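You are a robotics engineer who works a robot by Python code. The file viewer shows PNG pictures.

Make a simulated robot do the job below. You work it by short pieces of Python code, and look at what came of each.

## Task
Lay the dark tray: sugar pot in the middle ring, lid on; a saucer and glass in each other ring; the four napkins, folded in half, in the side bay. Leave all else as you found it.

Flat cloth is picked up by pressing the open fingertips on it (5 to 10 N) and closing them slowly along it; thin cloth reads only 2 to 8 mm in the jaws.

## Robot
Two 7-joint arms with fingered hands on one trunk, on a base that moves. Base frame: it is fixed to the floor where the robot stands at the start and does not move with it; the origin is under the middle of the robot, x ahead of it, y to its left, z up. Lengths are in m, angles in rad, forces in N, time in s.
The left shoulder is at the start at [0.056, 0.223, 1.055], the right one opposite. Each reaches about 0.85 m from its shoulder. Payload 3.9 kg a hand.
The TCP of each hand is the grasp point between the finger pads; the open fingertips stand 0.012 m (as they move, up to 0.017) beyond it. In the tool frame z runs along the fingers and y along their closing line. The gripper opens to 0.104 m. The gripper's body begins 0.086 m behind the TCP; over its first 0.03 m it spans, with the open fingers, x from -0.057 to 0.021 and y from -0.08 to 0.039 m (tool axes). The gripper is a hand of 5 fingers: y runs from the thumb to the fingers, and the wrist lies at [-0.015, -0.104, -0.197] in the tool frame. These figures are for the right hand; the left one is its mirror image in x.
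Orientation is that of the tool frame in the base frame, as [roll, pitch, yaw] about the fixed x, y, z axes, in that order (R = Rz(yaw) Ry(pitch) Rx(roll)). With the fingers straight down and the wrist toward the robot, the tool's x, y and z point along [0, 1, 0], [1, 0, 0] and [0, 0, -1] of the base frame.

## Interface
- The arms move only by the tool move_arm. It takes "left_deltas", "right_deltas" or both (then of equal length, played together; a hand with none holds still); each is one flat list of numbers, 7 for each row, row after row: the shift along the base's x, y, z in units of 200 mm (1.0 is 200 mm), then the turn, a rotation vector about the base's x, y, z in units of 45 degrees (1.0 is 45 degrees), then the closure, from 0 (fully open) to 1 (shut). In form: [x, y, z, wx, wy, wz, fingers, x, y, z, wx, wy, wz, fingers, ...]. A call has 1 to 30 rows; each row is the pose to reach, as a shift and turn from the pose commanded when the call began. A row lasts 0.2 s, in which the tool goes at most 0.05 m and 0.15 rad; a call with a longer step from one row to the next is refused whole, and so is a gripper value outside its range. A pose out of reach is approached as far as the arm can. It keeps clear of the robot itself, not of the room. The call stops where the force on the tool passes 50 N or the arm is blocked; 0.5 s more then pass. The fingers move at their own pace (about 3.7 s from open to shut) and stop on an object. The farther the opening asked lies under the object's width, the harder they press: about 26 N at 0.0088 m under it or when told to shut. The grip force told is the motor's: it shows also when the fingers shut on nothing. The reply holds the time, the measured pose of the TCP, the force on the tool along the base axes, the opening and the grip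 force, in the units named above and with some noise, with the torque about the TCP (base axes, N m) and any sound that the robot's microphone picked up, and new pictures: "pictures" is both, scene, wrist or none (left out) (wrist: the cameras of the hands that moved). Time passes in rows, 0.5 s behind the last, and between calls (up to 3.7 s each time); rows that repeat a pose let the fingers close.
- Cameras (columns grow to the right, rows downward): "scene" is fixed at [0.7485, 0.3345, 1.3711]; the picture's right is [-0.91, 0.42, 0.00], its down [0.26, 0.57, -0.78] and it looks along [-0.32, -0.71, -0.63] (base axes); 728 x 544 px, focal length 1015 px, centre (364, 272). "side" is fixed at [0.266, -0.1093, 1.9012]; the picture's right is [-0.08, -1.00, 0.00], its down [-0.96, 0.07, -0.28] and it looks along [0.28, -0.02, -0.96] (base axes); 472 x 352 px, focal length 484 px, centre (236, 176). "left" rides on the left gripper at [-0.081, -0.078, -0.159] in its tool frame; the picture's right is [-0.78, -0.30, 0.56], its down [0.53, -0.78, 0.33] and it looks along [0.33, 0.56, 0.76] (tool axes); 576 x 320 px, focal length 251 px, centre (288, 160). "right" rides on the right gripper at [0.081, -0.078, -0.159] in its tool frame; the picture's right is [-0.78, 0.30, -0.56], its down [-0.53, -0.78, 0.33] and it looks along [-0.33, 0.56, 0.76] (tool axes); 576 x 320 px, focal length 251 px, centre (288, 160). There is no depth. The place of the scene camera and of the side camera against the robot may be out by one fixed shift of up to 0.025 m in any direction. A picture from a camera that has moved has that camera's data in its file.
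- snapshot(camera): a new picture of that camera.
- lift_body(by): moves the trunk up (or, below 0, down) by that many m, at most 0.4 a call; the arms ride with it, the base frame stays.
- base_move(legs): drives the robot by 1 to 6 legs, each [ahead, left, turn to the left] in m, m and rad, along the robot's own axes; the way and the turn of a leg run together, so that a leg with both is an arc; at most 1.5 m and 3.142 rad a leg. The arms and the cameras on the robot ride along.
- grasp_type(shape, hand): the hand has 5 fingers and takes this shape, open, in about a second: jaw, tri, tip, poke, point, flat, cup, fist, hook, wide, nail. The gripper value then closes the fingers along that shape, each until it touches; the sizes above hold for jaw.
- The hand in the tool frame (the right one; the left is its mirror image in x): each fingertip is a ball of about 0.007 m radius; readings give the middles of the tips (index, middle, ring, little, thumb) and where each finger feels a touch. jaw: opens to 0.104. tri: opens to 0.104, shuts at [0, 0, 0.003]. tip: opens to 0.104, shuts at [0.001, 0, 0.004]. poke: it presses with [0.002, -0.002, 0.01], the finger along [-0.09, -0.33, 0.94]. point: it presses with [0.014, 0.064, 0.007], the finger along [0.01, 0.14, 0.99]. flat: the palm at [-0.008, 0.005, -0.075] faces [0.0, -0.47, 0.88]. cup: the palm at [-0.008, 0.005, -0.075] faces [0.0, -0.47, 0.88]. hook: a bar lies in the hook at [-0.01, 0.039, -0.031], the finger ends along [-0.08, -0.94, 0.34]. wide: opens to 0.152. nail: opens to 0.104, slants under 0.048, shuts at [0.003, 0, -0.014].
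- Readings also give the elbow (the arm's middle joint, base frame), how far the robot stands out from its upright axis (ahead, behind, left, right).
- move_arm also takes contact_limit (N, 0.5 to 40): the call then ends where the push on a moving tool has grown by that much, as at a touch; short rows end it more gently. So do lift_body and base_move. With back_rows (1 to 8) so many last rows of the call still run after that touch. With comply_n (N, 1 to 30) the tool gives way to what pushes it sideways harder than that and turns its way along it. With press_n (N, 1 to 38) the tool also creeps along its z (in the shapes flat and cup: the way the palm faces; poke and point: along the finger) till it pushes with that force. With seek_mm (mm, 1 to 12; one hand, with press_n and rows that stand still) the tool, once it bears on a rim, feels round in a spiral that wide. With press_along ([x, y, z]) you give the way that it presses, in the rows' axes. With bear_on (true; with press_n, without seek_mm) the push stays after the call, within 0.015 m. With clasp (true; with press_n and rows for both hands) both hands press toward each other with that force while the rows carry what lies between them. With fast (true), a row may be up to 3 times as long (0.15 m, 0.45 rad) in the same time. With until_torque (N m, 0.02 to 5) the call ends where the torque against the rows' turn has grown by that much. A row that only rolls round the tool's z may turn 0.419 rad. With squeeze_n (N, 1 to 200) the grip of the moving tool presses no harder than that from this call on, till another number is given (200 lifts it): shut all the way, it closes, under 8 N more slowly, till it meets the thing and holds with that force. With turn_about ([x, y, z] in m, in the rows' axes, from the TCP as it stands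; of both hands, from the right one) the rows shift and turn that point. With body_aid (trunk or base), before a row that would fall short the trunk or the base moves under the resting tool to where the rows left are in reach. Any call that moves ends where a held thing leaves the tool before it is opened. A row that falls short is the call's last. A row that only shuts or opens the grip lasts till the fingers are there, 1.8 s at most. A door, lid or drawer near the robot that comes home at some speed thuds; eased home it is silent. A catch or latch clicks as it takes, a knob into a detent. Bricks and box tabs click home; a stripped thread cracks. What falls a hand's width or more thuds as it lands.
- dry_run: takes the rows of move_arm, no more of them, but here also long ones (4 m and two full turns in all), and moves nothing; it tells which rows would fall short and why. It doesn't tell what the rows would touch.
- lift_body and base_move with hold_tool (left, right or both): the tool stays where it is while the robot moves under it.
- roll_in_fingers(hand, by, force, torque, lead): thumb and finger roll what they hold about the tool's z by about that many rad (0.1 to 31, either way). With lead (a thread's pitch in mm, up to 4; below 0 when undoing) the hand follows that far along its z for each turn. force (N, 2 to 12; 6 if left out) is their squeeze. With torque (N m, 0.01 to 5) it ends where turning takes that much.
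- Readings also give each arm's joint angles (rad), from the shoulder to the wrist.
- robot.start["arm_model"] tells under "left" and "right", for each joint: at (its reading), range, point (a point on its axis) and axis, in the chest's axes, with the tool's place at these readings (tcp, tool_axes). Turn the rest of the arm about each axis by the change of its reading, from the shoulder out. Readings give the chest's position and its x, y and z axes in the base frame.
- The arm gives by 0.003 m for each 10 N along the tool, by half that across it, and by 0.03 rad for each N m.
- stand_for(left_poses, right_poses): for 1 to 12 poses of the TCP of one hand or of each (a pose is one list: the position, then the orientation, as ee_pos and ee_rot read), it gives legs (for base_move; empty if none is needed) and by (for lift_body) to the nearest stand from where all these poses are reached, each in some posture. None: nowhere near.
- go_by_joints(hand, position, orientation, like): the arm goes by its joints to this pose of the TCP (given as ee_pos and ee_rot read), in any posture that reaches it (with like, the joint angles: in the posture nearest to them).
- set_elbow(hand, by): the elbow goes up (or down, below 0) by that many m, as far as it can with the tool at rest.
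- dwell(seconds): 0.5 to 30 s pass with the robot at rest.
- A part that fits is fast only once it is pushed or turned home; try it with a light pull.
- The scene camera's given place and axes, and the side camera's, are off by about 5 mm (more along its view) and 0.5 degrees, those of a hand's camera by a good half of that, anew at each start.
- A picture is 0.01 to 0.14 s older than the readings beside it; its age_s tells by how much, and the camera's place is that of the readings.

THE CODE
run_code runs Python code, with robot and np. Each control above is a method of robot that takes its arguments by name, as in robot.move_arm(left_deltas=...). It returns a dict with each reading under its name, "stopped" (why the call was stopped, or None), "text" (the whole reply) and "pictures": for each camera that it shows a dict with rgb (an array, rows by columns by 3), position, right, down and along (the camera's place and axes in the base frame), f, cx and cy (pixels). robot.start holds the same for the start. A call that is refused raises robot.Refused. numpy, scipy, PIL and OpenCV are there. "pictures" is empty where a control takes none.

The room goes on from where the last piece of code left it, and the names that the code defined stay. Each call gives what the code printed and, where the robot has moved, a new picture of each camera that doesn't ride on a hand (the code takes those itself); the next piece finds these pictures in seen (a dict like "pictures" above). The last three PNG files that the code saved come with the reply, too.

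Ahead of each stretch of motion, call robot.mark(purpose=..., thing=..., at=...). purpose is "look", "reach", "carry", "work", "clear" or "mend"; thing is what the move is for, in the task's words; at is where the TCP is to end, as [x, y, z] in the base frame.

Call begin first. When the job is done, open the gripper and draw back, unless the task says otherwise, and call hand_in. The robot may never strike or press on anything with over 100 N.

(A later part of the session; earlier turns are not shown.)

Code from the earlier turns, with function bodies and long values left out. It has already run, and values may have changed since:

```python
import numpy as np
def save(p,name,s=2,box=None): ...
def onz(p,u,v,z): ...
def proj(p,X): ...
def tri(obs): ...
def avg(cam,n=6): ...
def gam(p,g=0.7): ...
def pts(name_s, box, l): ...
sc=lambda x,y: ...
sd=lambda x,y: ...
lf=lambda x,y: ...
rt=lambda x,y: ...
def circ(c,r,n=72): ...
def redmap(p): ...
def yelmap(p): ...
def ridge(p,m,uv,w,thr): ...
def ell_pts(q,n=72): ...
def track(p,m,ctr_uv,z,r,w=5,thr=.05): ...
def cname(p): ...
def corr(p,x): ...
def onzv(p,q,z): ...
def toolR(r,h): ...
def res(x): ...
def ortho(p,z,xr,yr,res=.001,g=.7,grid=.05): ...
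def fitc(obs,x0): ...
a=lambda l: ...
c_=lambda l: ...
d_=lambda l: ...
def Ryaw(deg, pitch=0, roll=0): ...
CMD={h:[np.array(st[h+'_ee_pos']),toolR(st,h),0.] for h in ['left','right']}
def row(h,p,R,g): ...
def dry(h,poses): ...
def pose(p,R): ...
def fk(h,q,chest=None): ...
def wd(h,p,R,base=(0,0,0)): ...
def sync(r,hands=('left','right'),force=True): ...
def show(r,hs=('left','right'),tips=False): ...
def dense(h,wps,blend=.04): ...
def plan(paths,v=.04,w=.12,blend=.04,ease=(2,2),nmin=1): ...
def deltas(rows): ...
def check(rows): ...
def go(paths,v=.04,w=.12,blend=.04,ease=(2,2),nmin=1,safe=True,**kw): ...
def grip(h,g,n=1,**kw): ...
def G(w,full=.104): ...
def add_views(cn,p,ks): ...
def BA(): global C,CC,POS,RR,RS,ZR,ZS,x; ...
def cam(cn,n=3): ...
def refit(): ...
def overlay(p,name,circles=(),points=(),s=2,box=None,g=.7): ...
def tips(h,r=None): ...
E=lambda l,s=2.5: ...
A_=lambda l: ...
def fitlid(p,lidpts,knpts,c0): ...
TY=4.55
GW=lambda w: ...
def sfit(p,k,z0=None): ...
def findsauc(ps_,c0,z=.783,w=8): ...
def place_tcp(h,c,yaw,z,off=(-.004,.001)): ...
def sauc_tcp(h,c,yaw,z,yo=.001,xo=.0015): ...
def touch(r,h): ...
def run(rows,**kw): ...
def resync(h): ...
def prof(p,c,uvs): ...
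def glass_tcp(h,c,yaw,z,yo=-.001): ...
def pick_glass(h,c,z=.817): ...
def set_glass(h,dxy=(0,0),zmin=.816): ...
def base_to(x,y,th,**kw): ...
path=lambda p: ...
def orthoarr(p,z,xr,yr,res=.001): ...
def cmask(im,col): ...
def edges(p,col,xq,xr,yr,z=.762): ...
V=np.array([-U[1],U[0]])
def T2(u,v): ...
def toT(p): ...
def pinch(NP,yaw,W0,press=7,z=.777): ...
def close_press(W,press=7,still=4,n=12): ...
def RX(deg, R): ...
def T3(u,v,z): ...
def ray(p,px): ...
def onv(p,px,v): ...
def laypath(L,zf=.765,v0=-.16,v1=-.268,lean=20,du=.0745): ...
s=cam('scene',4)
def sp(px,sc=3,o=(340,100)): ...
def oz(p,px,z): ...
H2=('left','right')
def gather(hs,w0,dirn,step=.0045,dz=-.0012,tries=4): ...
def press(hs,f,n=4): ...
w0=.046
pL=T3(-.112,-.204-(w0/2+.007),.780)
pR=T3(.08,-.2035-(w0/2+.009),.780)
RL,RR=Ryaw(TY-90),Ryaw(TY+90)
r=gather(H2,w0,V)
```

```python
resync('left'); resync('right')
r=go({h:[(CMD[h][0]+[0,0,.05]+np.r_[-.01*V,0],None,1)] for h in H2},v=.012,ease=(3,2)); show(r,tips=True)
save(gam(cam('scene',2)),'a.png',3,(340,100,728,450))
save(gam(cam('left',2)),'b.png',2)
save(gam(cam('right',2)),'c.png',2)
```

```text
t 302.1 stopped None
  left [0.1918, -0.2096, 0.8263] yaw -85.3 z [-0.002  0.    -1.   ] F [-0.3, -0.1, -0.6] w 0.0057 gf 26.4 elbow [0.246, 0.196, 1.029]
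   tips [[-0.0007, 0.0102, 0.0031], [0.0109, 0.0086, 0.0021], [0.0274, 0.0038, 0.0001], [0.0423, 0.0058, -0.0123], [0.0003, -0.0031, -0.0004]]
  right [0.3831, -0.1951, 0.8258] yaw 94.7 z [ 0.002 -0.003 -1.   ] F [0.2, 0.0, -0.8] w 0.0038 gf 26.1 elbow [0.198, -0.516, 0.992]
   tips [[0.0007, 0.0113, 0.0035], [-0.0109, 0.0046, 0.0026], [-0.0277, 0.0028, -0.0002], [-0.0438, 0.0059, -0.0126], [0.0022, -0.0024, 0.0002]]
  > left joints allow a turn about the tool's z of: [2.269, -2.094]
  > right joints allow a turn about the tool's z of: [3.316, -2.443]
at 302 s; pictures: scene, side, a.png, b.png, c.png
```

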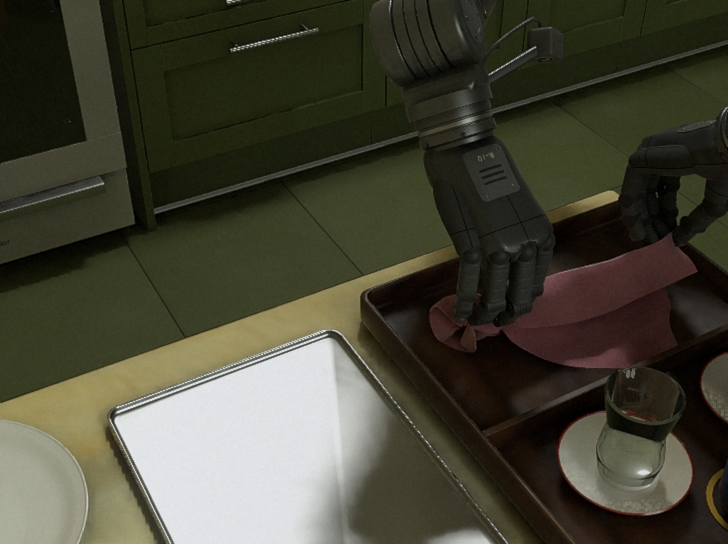

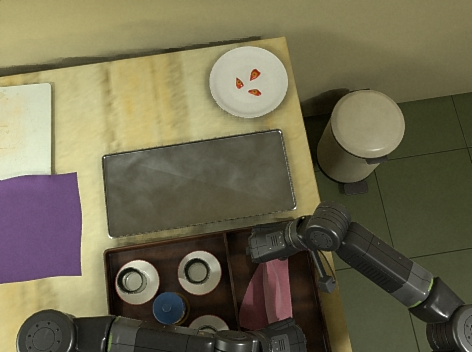

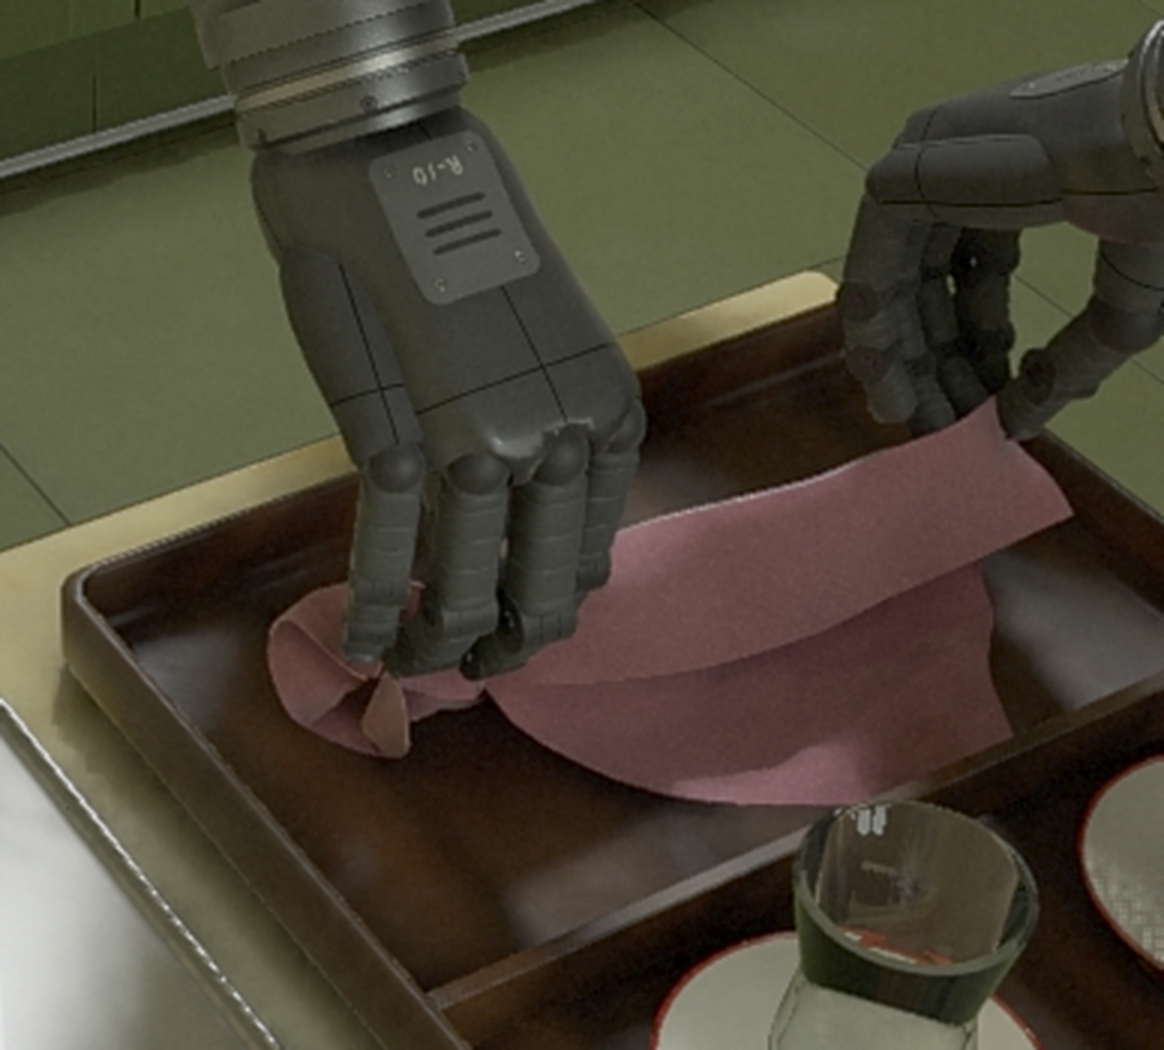

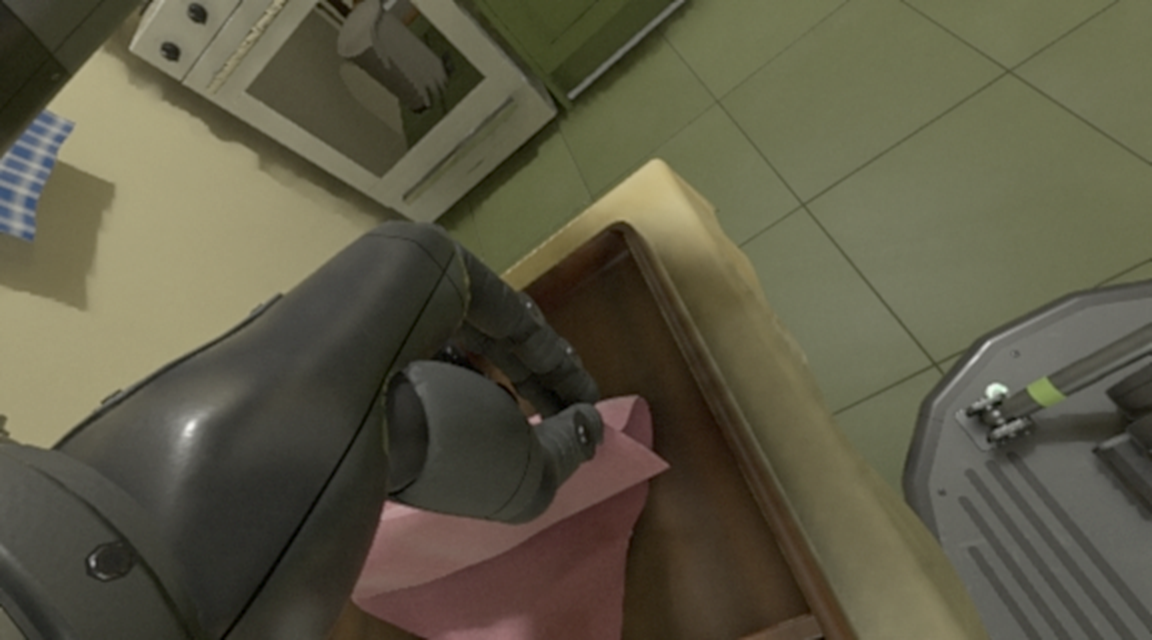

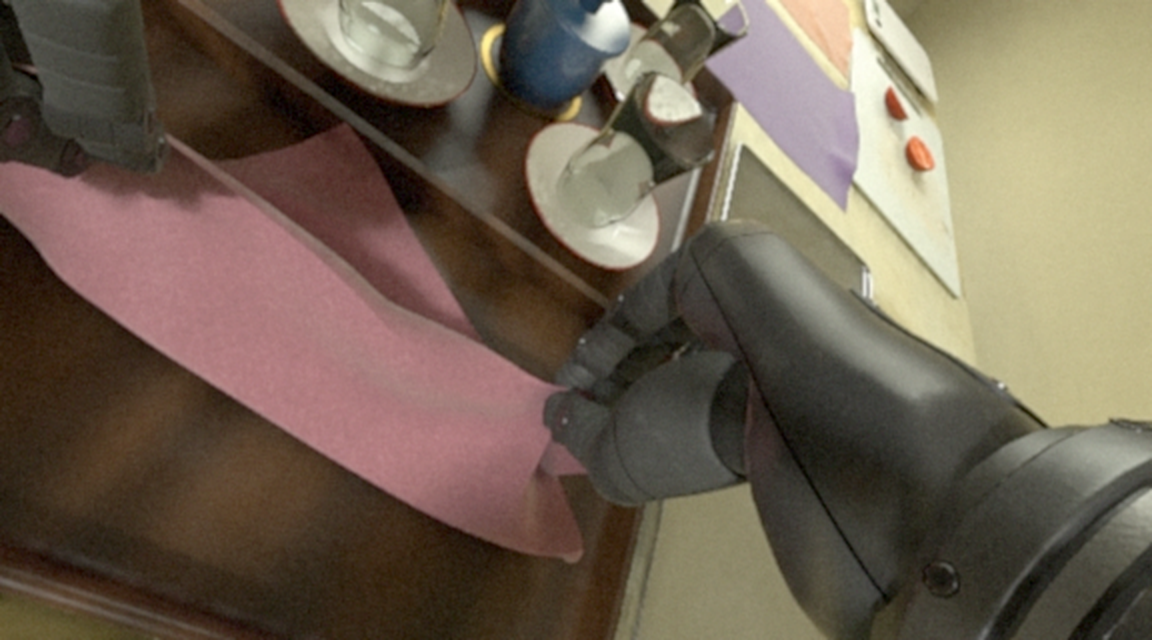

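```python
robot.mark(purpose='mend',thing='pink napkin',at=CMD['right'][0].tolist())
r=grip('right',G(.035),1); show(r,('right',))
save(gam(cam('scene',2)),'a.png',3,(340,100,728,450))
save(gam(cam('left',2)),'b.png',2)
save(gam(cam('right',2)),'c.png',2)
```

```text
t 303.6 stopped None
  right [0.3831, -0.195, 0.8255] yaw 94.7 z [ 0.002 -0.005 -1.   ] F [0.3, 0.0, -0.8] w 0.0365 gf 0.1 elbow [0.198, -0.516, 0.992]
  > left_mean force: [-0.23, -0.12, -0.6]
  > right_mean force: [0.21, -0.08, -0.78]
  > right joints allow a turn about the tool's z of: [3.316, -2.443]
at 305 s; pictures: scene, side, a.png, b.png, c.png
```

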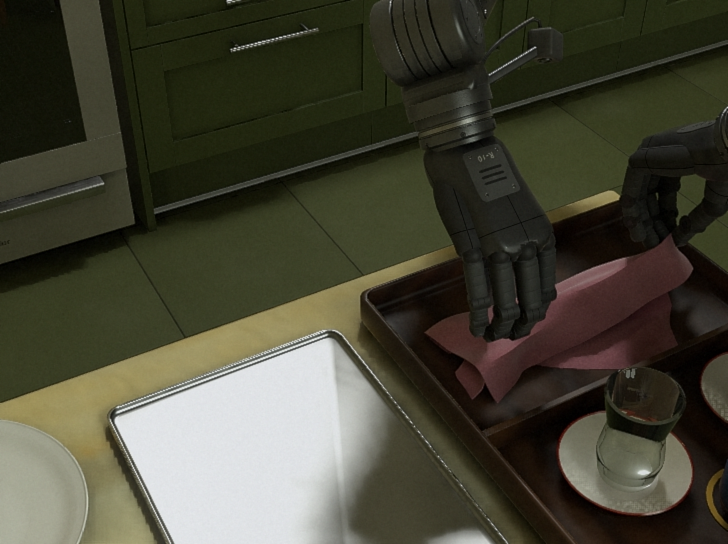

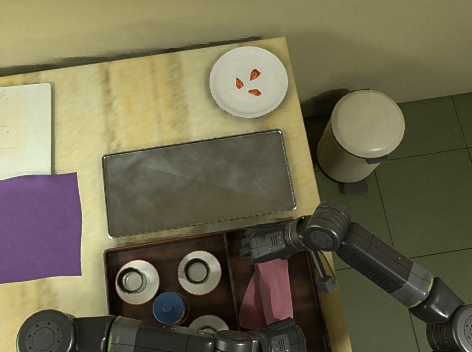

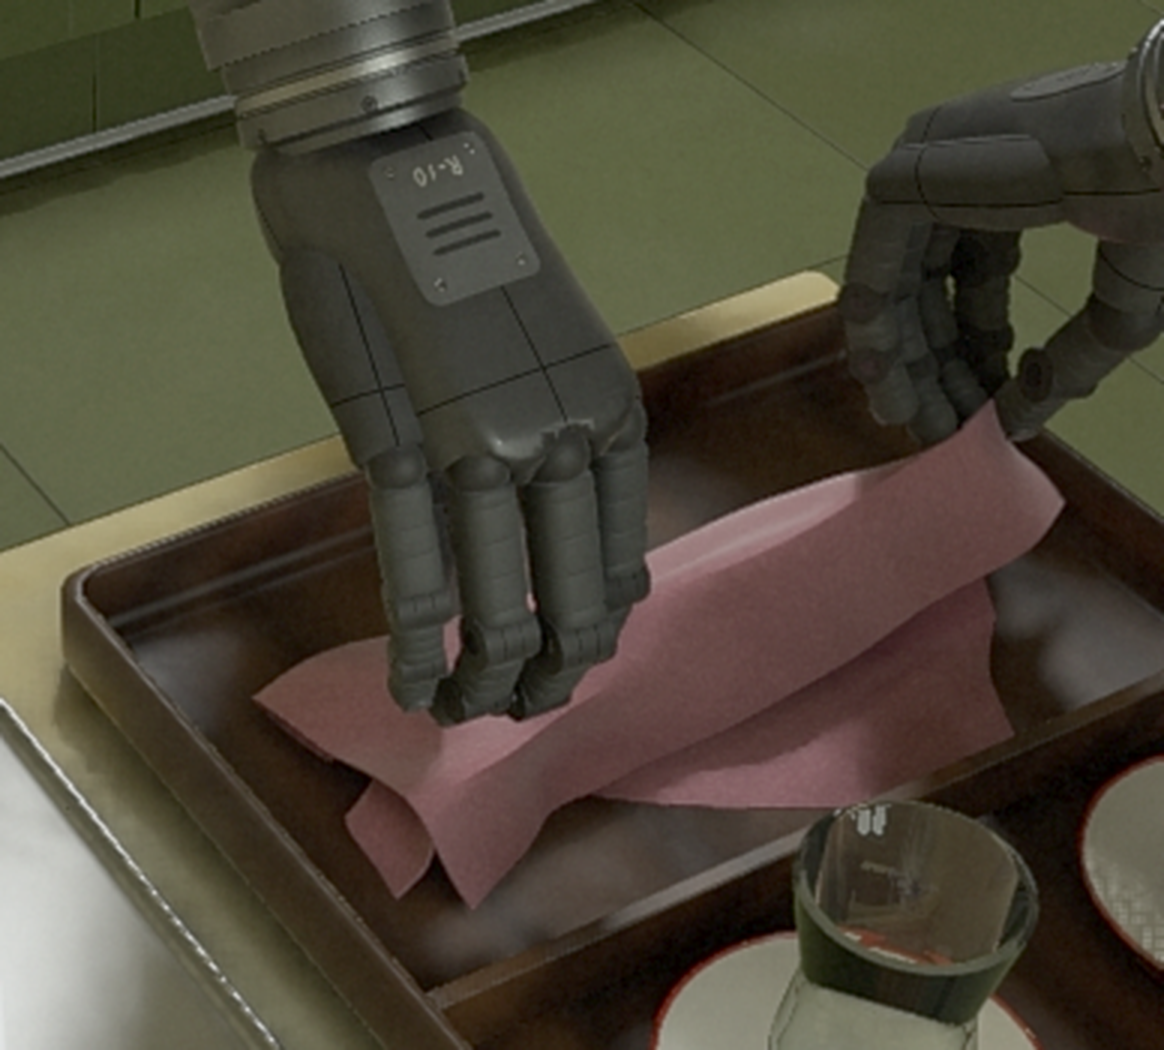

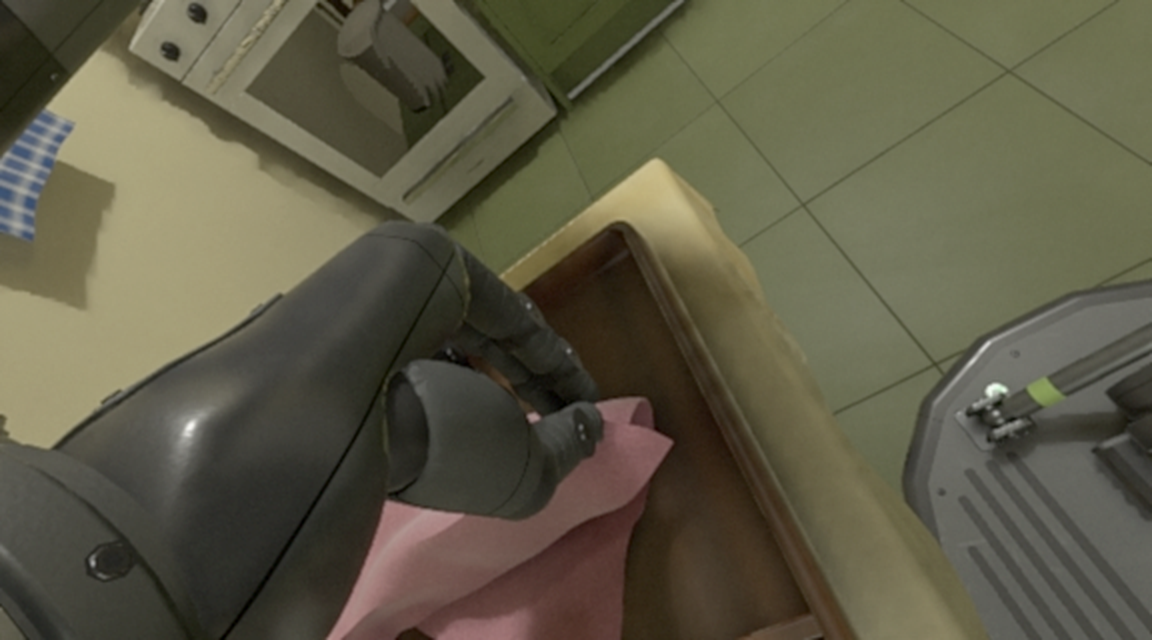

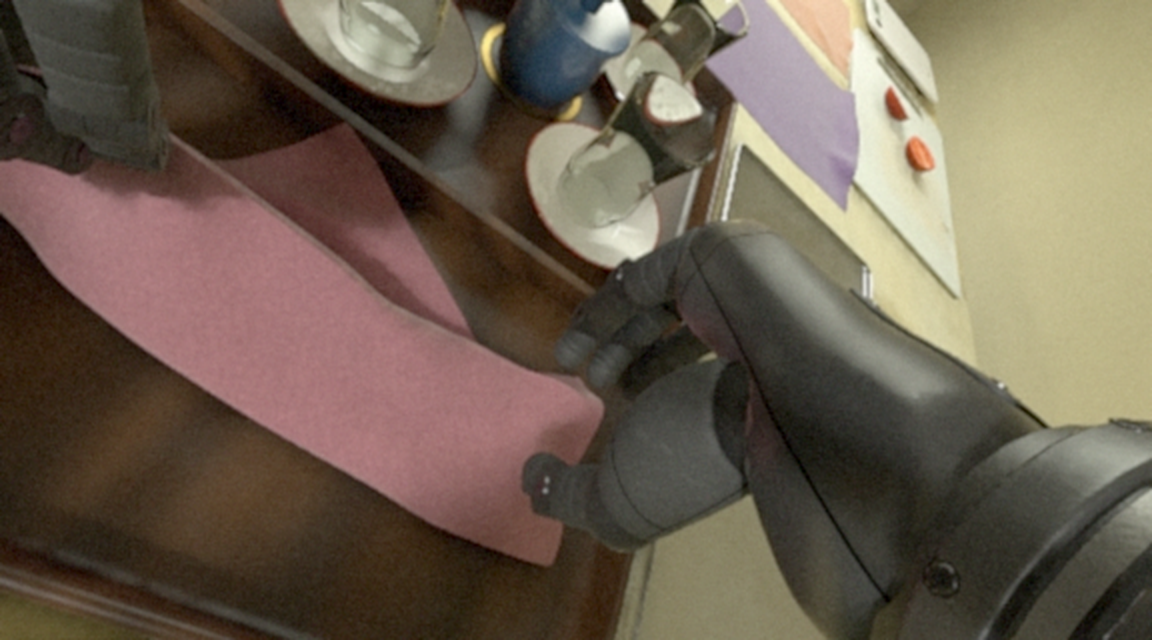

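```python
def tri2(pairs):
    A=np.zeros((3,3)); b=np.zeros(3)
    for p,px in pairs:
        o,d=ray(p,px); d=d/np.linalg.norm(d); M=np.eye(3)-np.outer(d,d); A+=M; b+=M@o
    q=np.linalg.solve(A,b); e=[np.linalg.norm(np.cross(q-ray(p,px)[0],ray(p,px)[1]/np.linalg.norm(ray(p,px)[1]))) for p,px in pairs]
    return q,np.round(e,4)
def tT(q): return np.r_[toT(q[:2]),q[2]].round(4)
s=cam('scene',4); pr_=cam('right',4)
h2=lambda px:((px[0]+.5)/2-.5,(px[1]+.5)/2-.5)
for n,a,b in (('crest',(412,797),(603,408)),('fold',(252,698),(553,566))):
    q,e=tri2([(s,sp(a)),(pr_,h2(b))]); print(n,tT(q),e)
for n,px,z in (('top far',(473,910),.766),('bot far',(399,899),.766),('bot2',(345,818),.766),('bot near',(1014,736),.766)):
    print(n,toT(oz(s,sp(px),z)[:2]).round(4))
for b in ((470,340),(540,373),(380,295),(280,215)):
    print(b,[tT(oz(pr_,h2(b),z)) for z in (.79,.80,.81)])
print(tT(CMD['left'][0]),tT(CMD['right'][0]))
save(gam(s),'a.png',6,(410,290,590,420))
```

```text
crest [ 0.1135 -0.1995  0.7913] [0.0016 0.0016]
fold [ 0.1219 -0.2695  0.7754] [0.0004 0.0004]
top far [ 0.1083 -0.1771]
bot far [ 0.1236 -0.1902]
bot2 [ 0.1195 -0.2235]
bot near [-0.0682 -0.1593]
(470, 340) [array([ 0.0394, -0.2045,  0.79  ]), array([ 0.0373, -0.2095,  0.8   ]), array([ 0.0352, -0.2145,  0.81  ])]
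(540, 373) [array([ 0.0754, -0.1999,  0.79  ]), array([ 0.0714, -0.2052,  0.8   ]), array([ 0.0675, -0.2104,  0.81  ])]
(380, 295) [array([-0.0012, -0.2086,  0.79  ]), array([-0.0013, -0.2134,  0.8   ]), array([-0.0013, -0.2182,  0.81  ])]
(280, 215) [array([-0.0468, -0.202 ,  0.79  ]), array([-0.0445, -0.2071,  0.8   ]), array([-0.0422, -0.2123,  0.81  ])]
[-0.1126 -0.2239  0.8277] [ 0.0806 -0.2252  0.8281]
at 305 s; pictures: a.png
```

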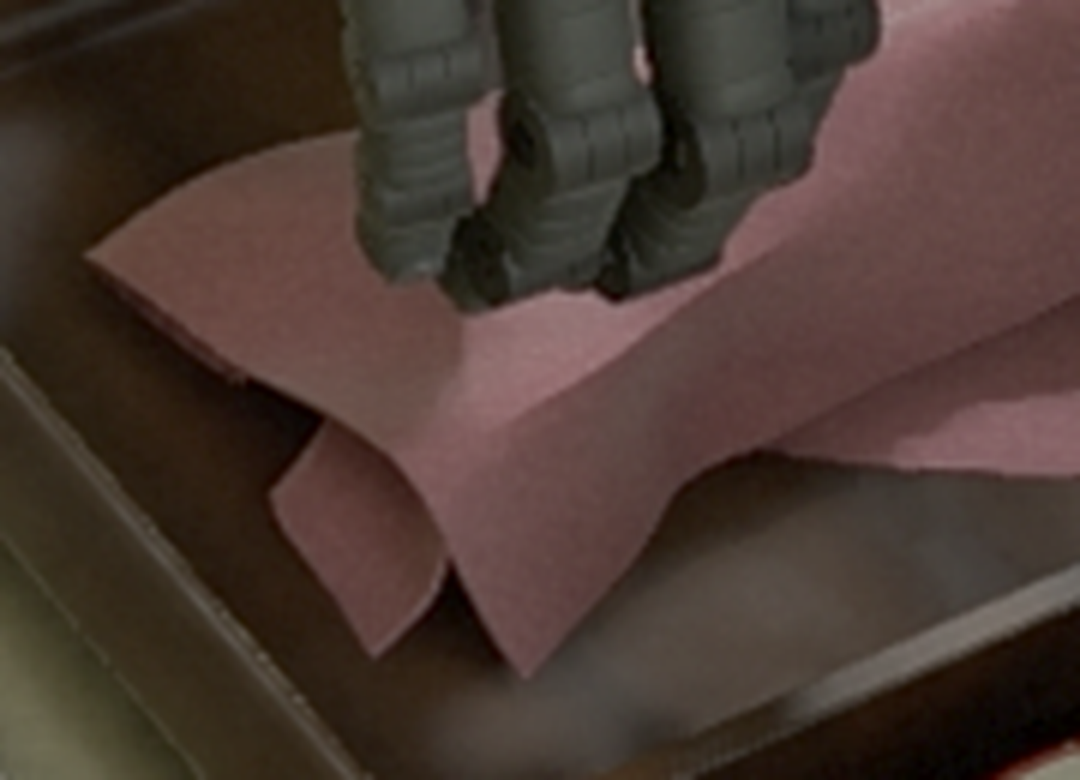

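```python
resync('right')
pR=T3(.056,-.210,.7885)
robot.mark(purpose='mend',thing='pink napkin',at=pR.tolist())
r=go({'right':[(T3(.06,-.212,.815),RR,G(.044)),(pR,RR,G(.044))]},v=.016,blend=.01,ease=(2,3)); show(r,('right',))
save(gam(cam('right',1)),'b.png',2)
r=run({'right':[(CMD['right'][0],RR,g) for g in list(np.linspace(G(.044),1,10)[1:])+[1]*2]}); show(r,('right',),tips=True)
save(gam(cam('scene',2)),'a.png',3,(340,100,728,450))
save(gam(cam('right',2)),'c.png',2)
```

```text
t 306.5 stopped None
  right [0.3572, -0.1824, 0.7891] yaw 94.6 z [ 0.005  0.004 -1.   ] F [0.2, 0.0, -0.3] w 0.0437 gf 0.0 elbow [0.188, -0.521, 0.979]
  > right joints allow a turn about the tool's z of: [1.571, -2.618]
t 309.8 stopped None
  right [0.3577, -0.1822, 0.7888] yaw 94.7 z [ 0.005  0.004 -1.   ] F [0.1, 0.1, -0.4] w 0.0042 gf 25.8 elbow [0.189, -0.521, 0.979]
   tips [[0.0105, 0.0102, 0.0041], [-0.011, 0.0083, 0.0015], [-0.0284, 0.0044, 0.0004], [-0.0429, 0.0086, -0.0121], [0.002, 0.001, -0.0008]]
  > left_mean force: [-0.17, -0.13, -0.62]
  > right_mean force: [0.15, 0.09, -0.38]
  > right joints allow a turn about the tool's z of: [1.571, -2.618]
at 310 s; pictures: scene, side, b.png, a.png, c.png
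```

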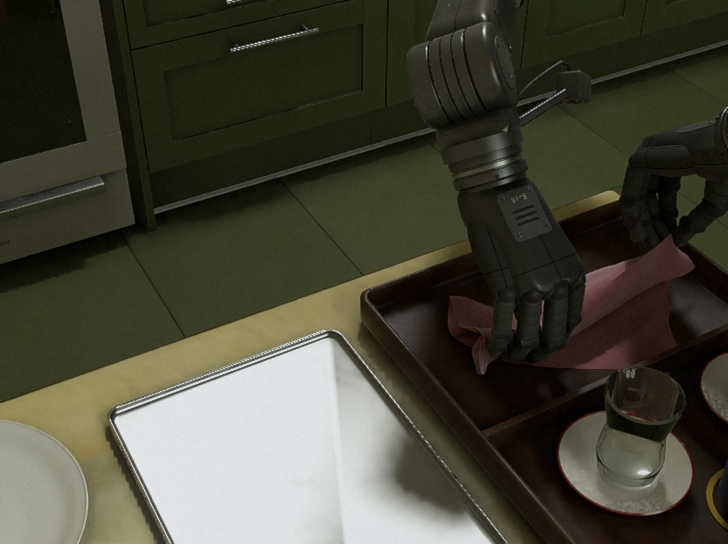

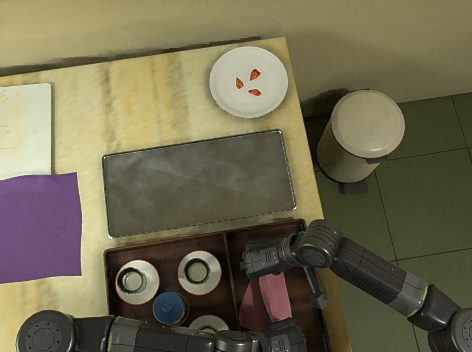

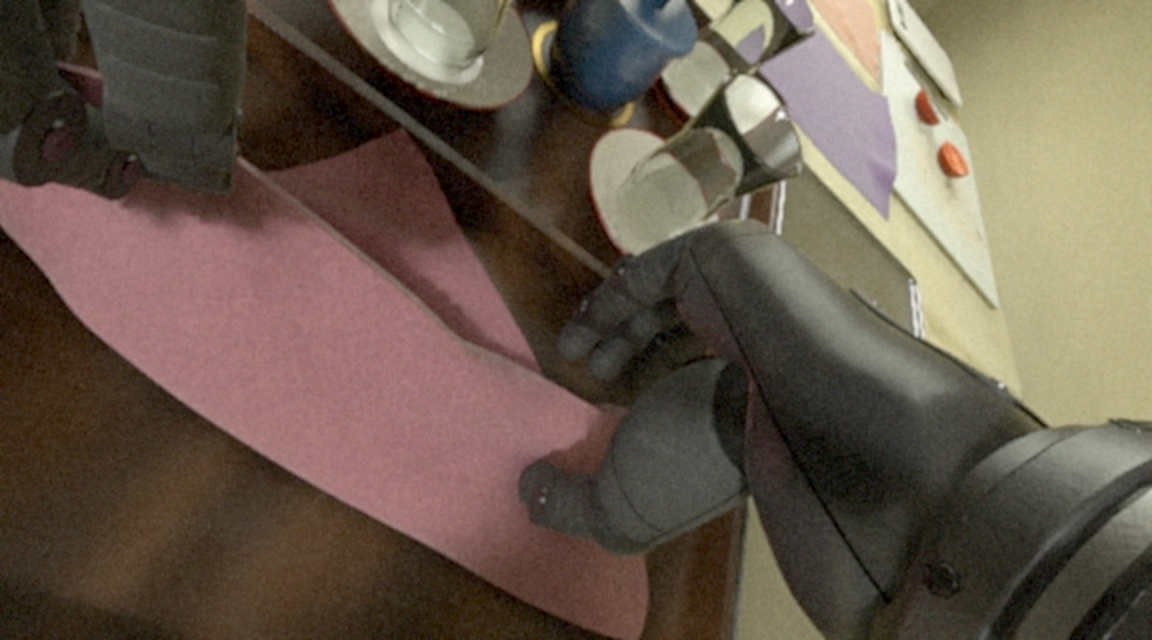

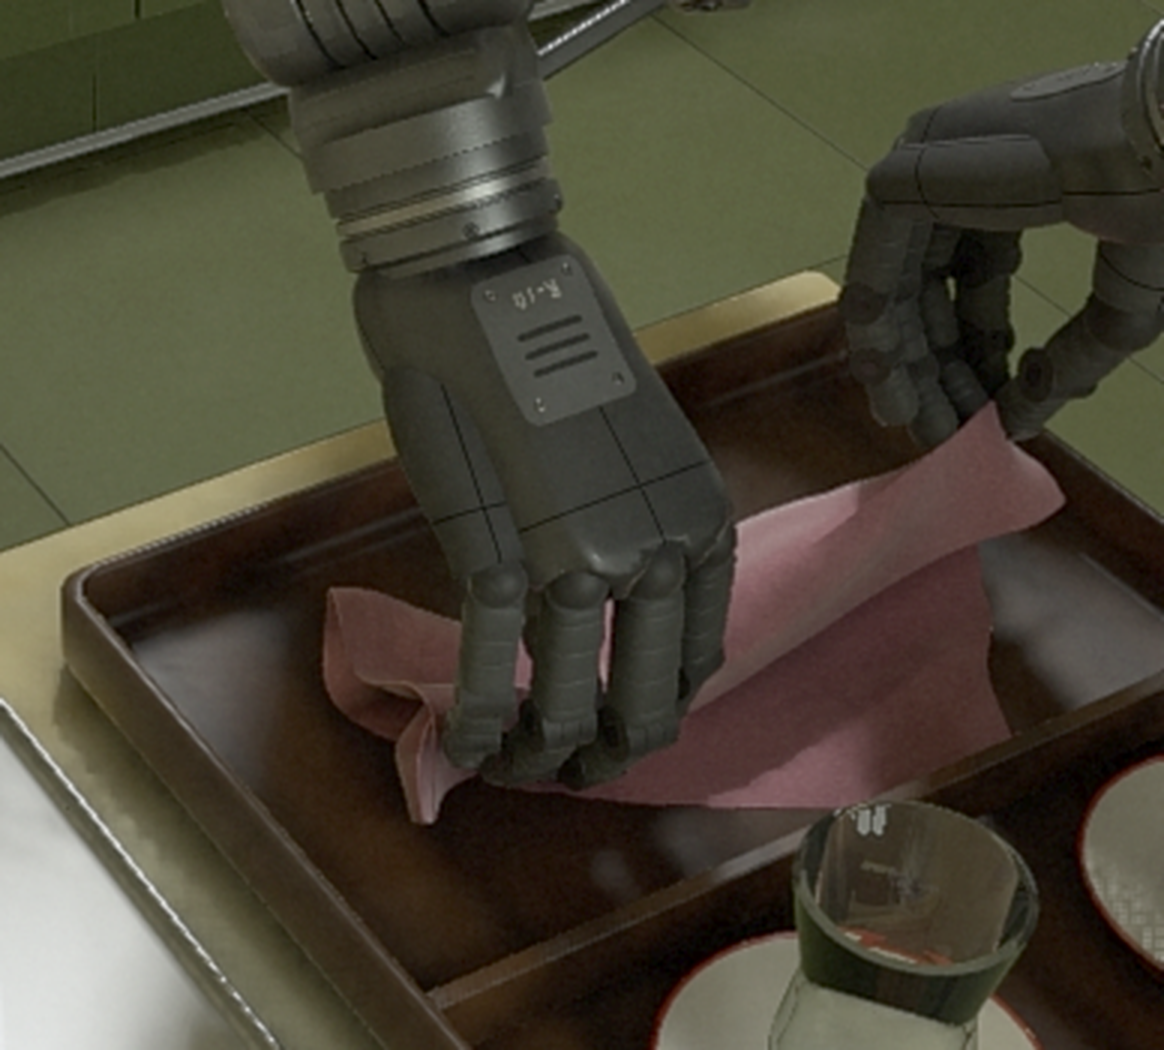

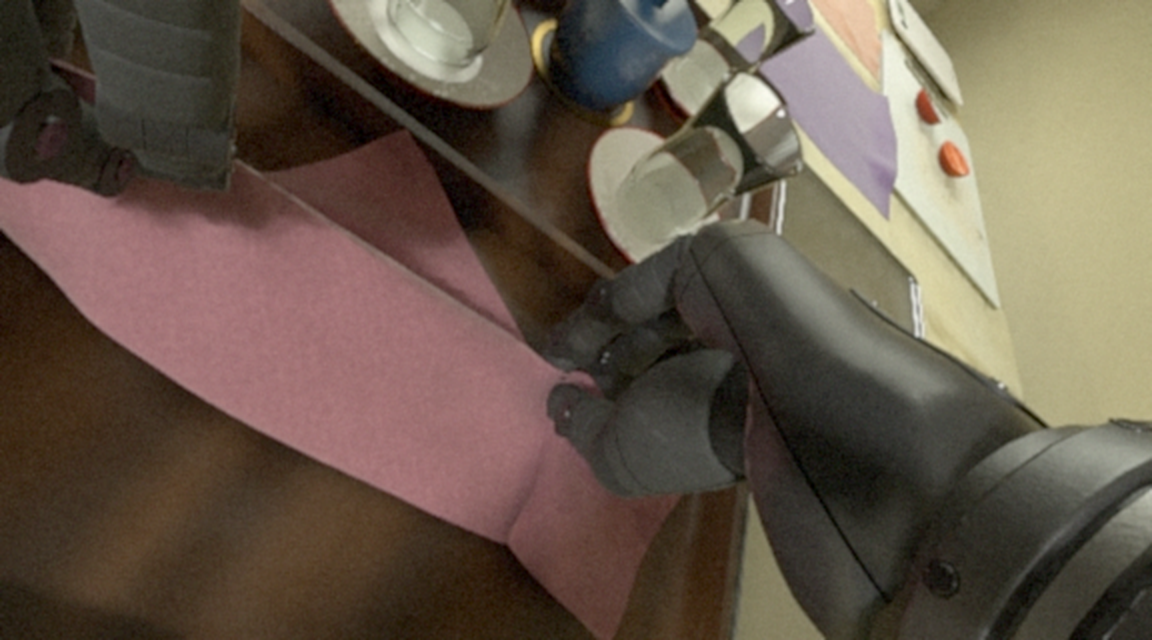

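```python
resync('left'); resync('right')
r=go({'left':[(T3(-.106,-.228,.875),None,1)],'right':[(T3(.064,-.222,.875),None,1)]},v=.016,ease=(3,2)); show(r,tips=True)
save(gam(cam('scene',2)),'a.png',3,(340,100,728,450))
save(gam(cam('left',2)),'b.png',2)
save(gam(cam('right',2)),'c.png',2)
```

```text
t 312.1 stopped None
  left [0.197, -0.2123, 0.8748] yaw -85.3 z [-0.002  0.    -1.   ] F [0.0, 0.0, -0.4] w 0.003 gf 26.1 elbow [0.247, 0.194, 1.06]
   tips [[-0.0014, 0.0098, 0.0035], [0.0104, 0.0069, 0.0034], [0.0274, 0.0038, 0.0001], [0.0423, 0.0058, -0.0123], [0.0003, -0.0031, -0.0004]]
  right [0.3665, -0.1934, 0.8755] yaw 94.6 z [ 0.005  0.004 -1.   ] F [0.0, 0.0, -0.8] w 0.0015 gf 25.4 elbow [0.196, -0.524, 1.015]
   tips [[0.0119, 0.0099, 0.0038], [-0.0115, 0.0086, 0.0044], [-0.028, 0.0027, 0.0017], [-0.0418, 0.0045, -0.0123], [0.0019, 0.0023, -0.0007]]
  > left joints allow a turn about the tool's z of: [2.094, -1.92]
  > right joints allow a turn about the tool's z of: [1.92, -2.443]
at 312 s; pictures: scene, side, a.png, b.png, c.png
```

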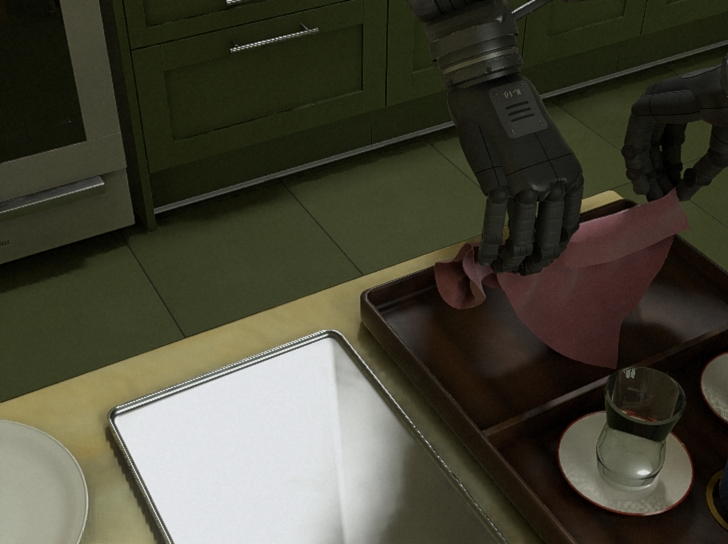

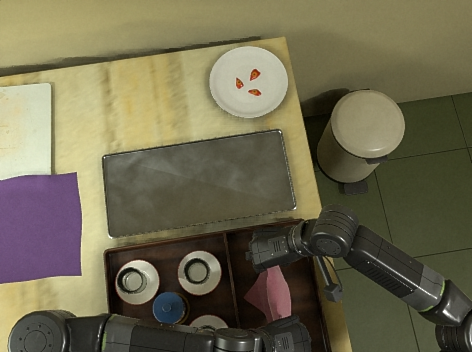

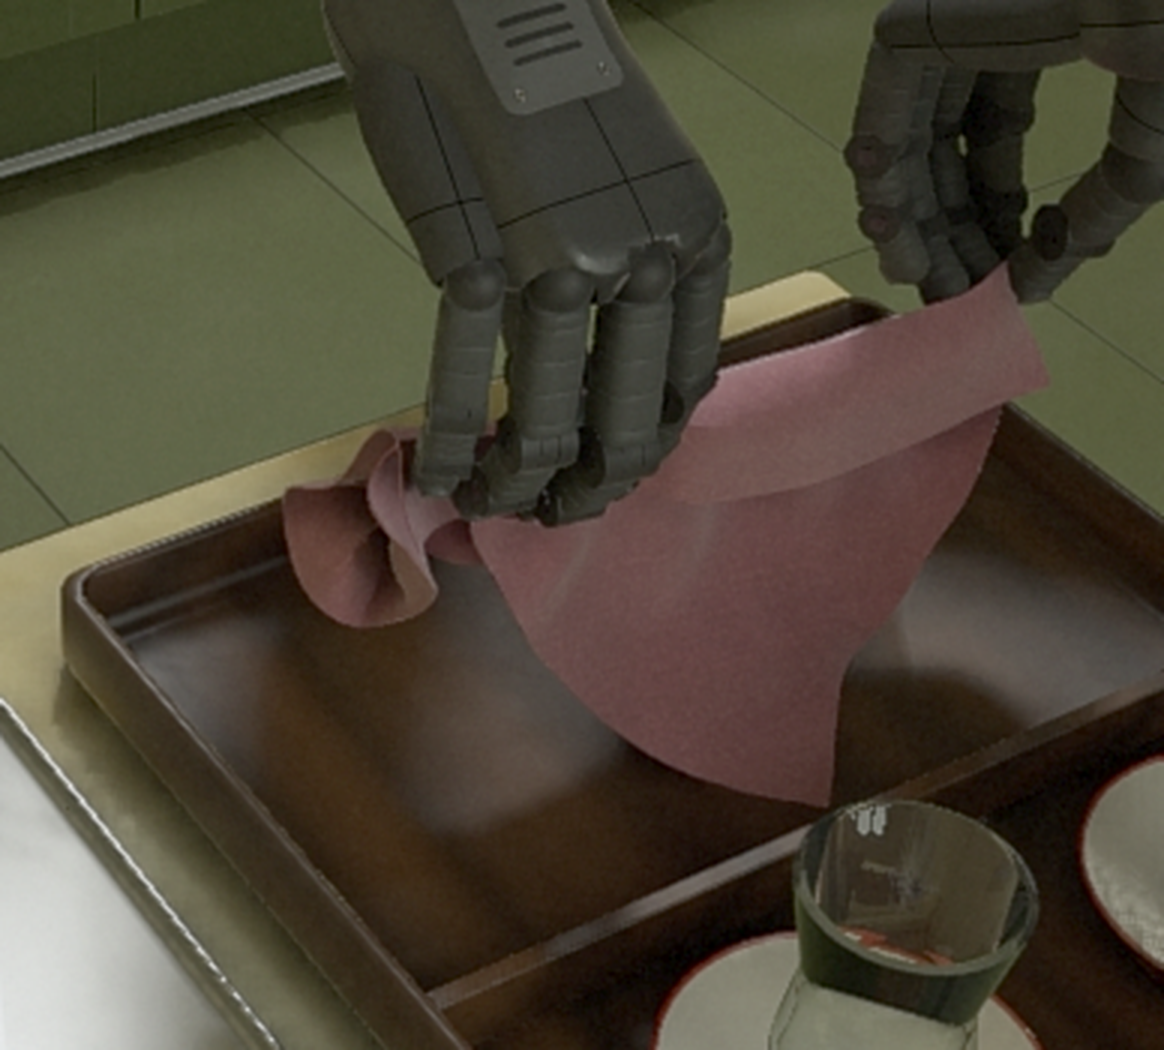

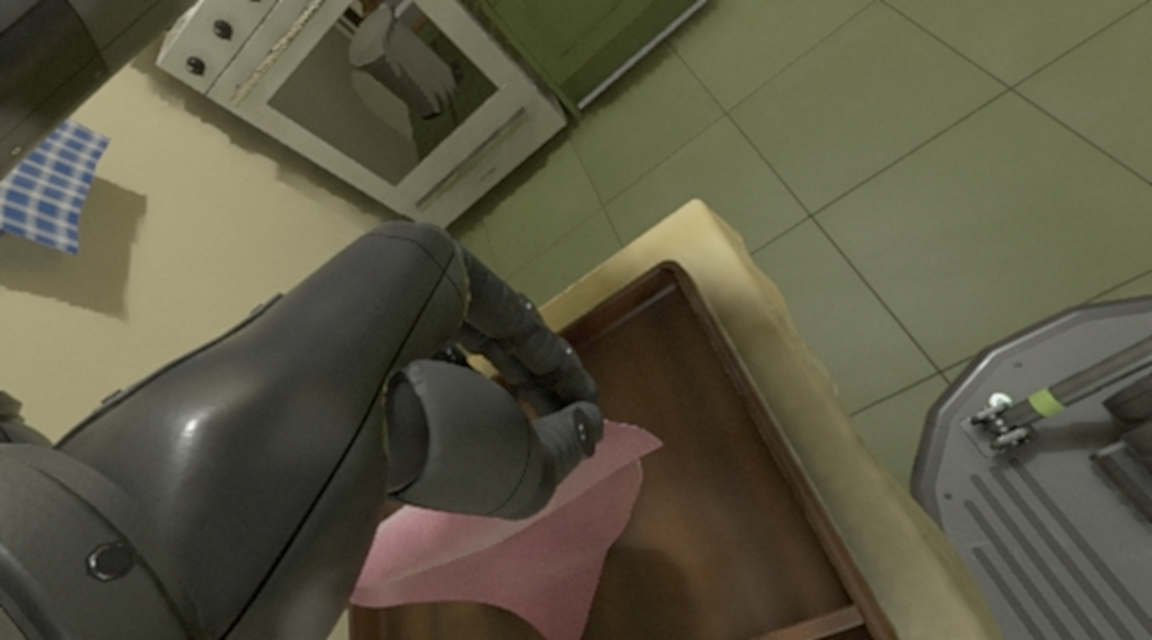

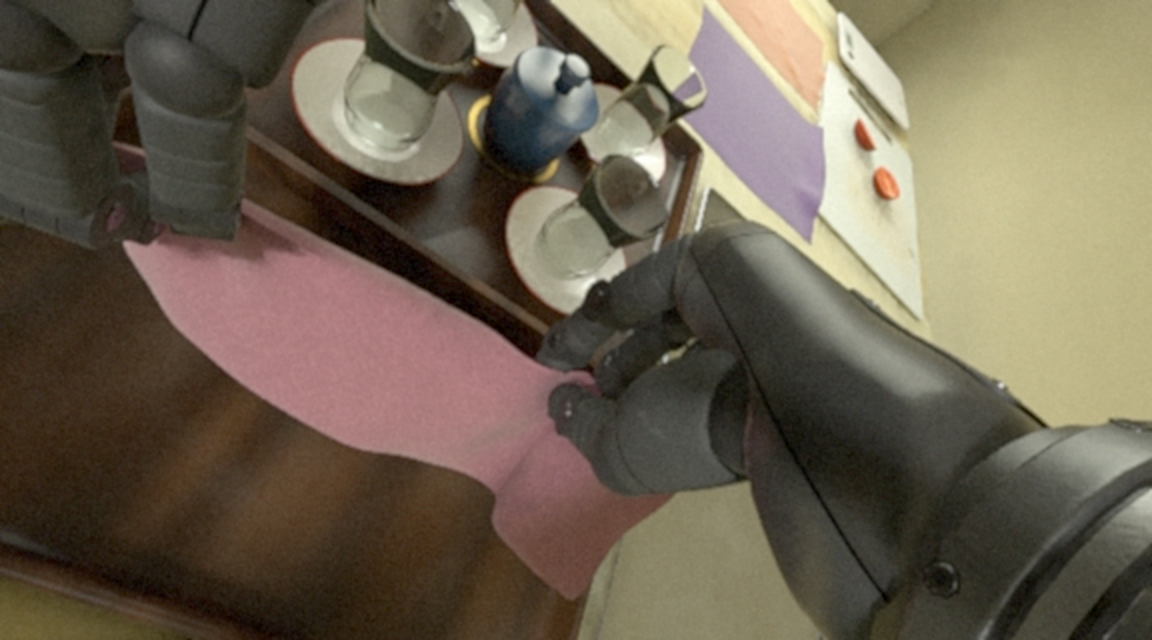

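```python
robot.mark(purpose='mend',thing='pink napkin',at=CMD['right'][0].tolist())
r=grip('right',G(.04),1); show(r)
save(gam(cam('scene',2)),'a.png',3,(340,100,728,450))
save(gam(cam('left',2)),'b.png',2)
save(gam(cam('right',2)),'c.png',2)
```

```text
t 313.2 stopped None
  left [0.1972, -0.2127, 0.8747] yaw -85.3 z [-0.002  0.    -1.   ] F [0.0, -0.1, -0.5] w 0.003 gf 25.9 elbow [0.247, 0.193, 1.0599]
  right [0.3664, -0.1934, 0.8753] yaw 94.7 z [ 0.005  0.004 -1.   ] F [-0.1, 0.0, -0.6] w 0.0399 gf 0.0 elbow [0.196, -0.524, 1.014]
  > left_mean force: [-0.01, -0.09, -0.44]
  > right_mean force: [0.01, 0.03, -0.62]
  > right joints allow a turn about the tool's z of: [1.92, -2.443]
at 314 s; pictures: scene, side, a.png, b.png, c.png
```

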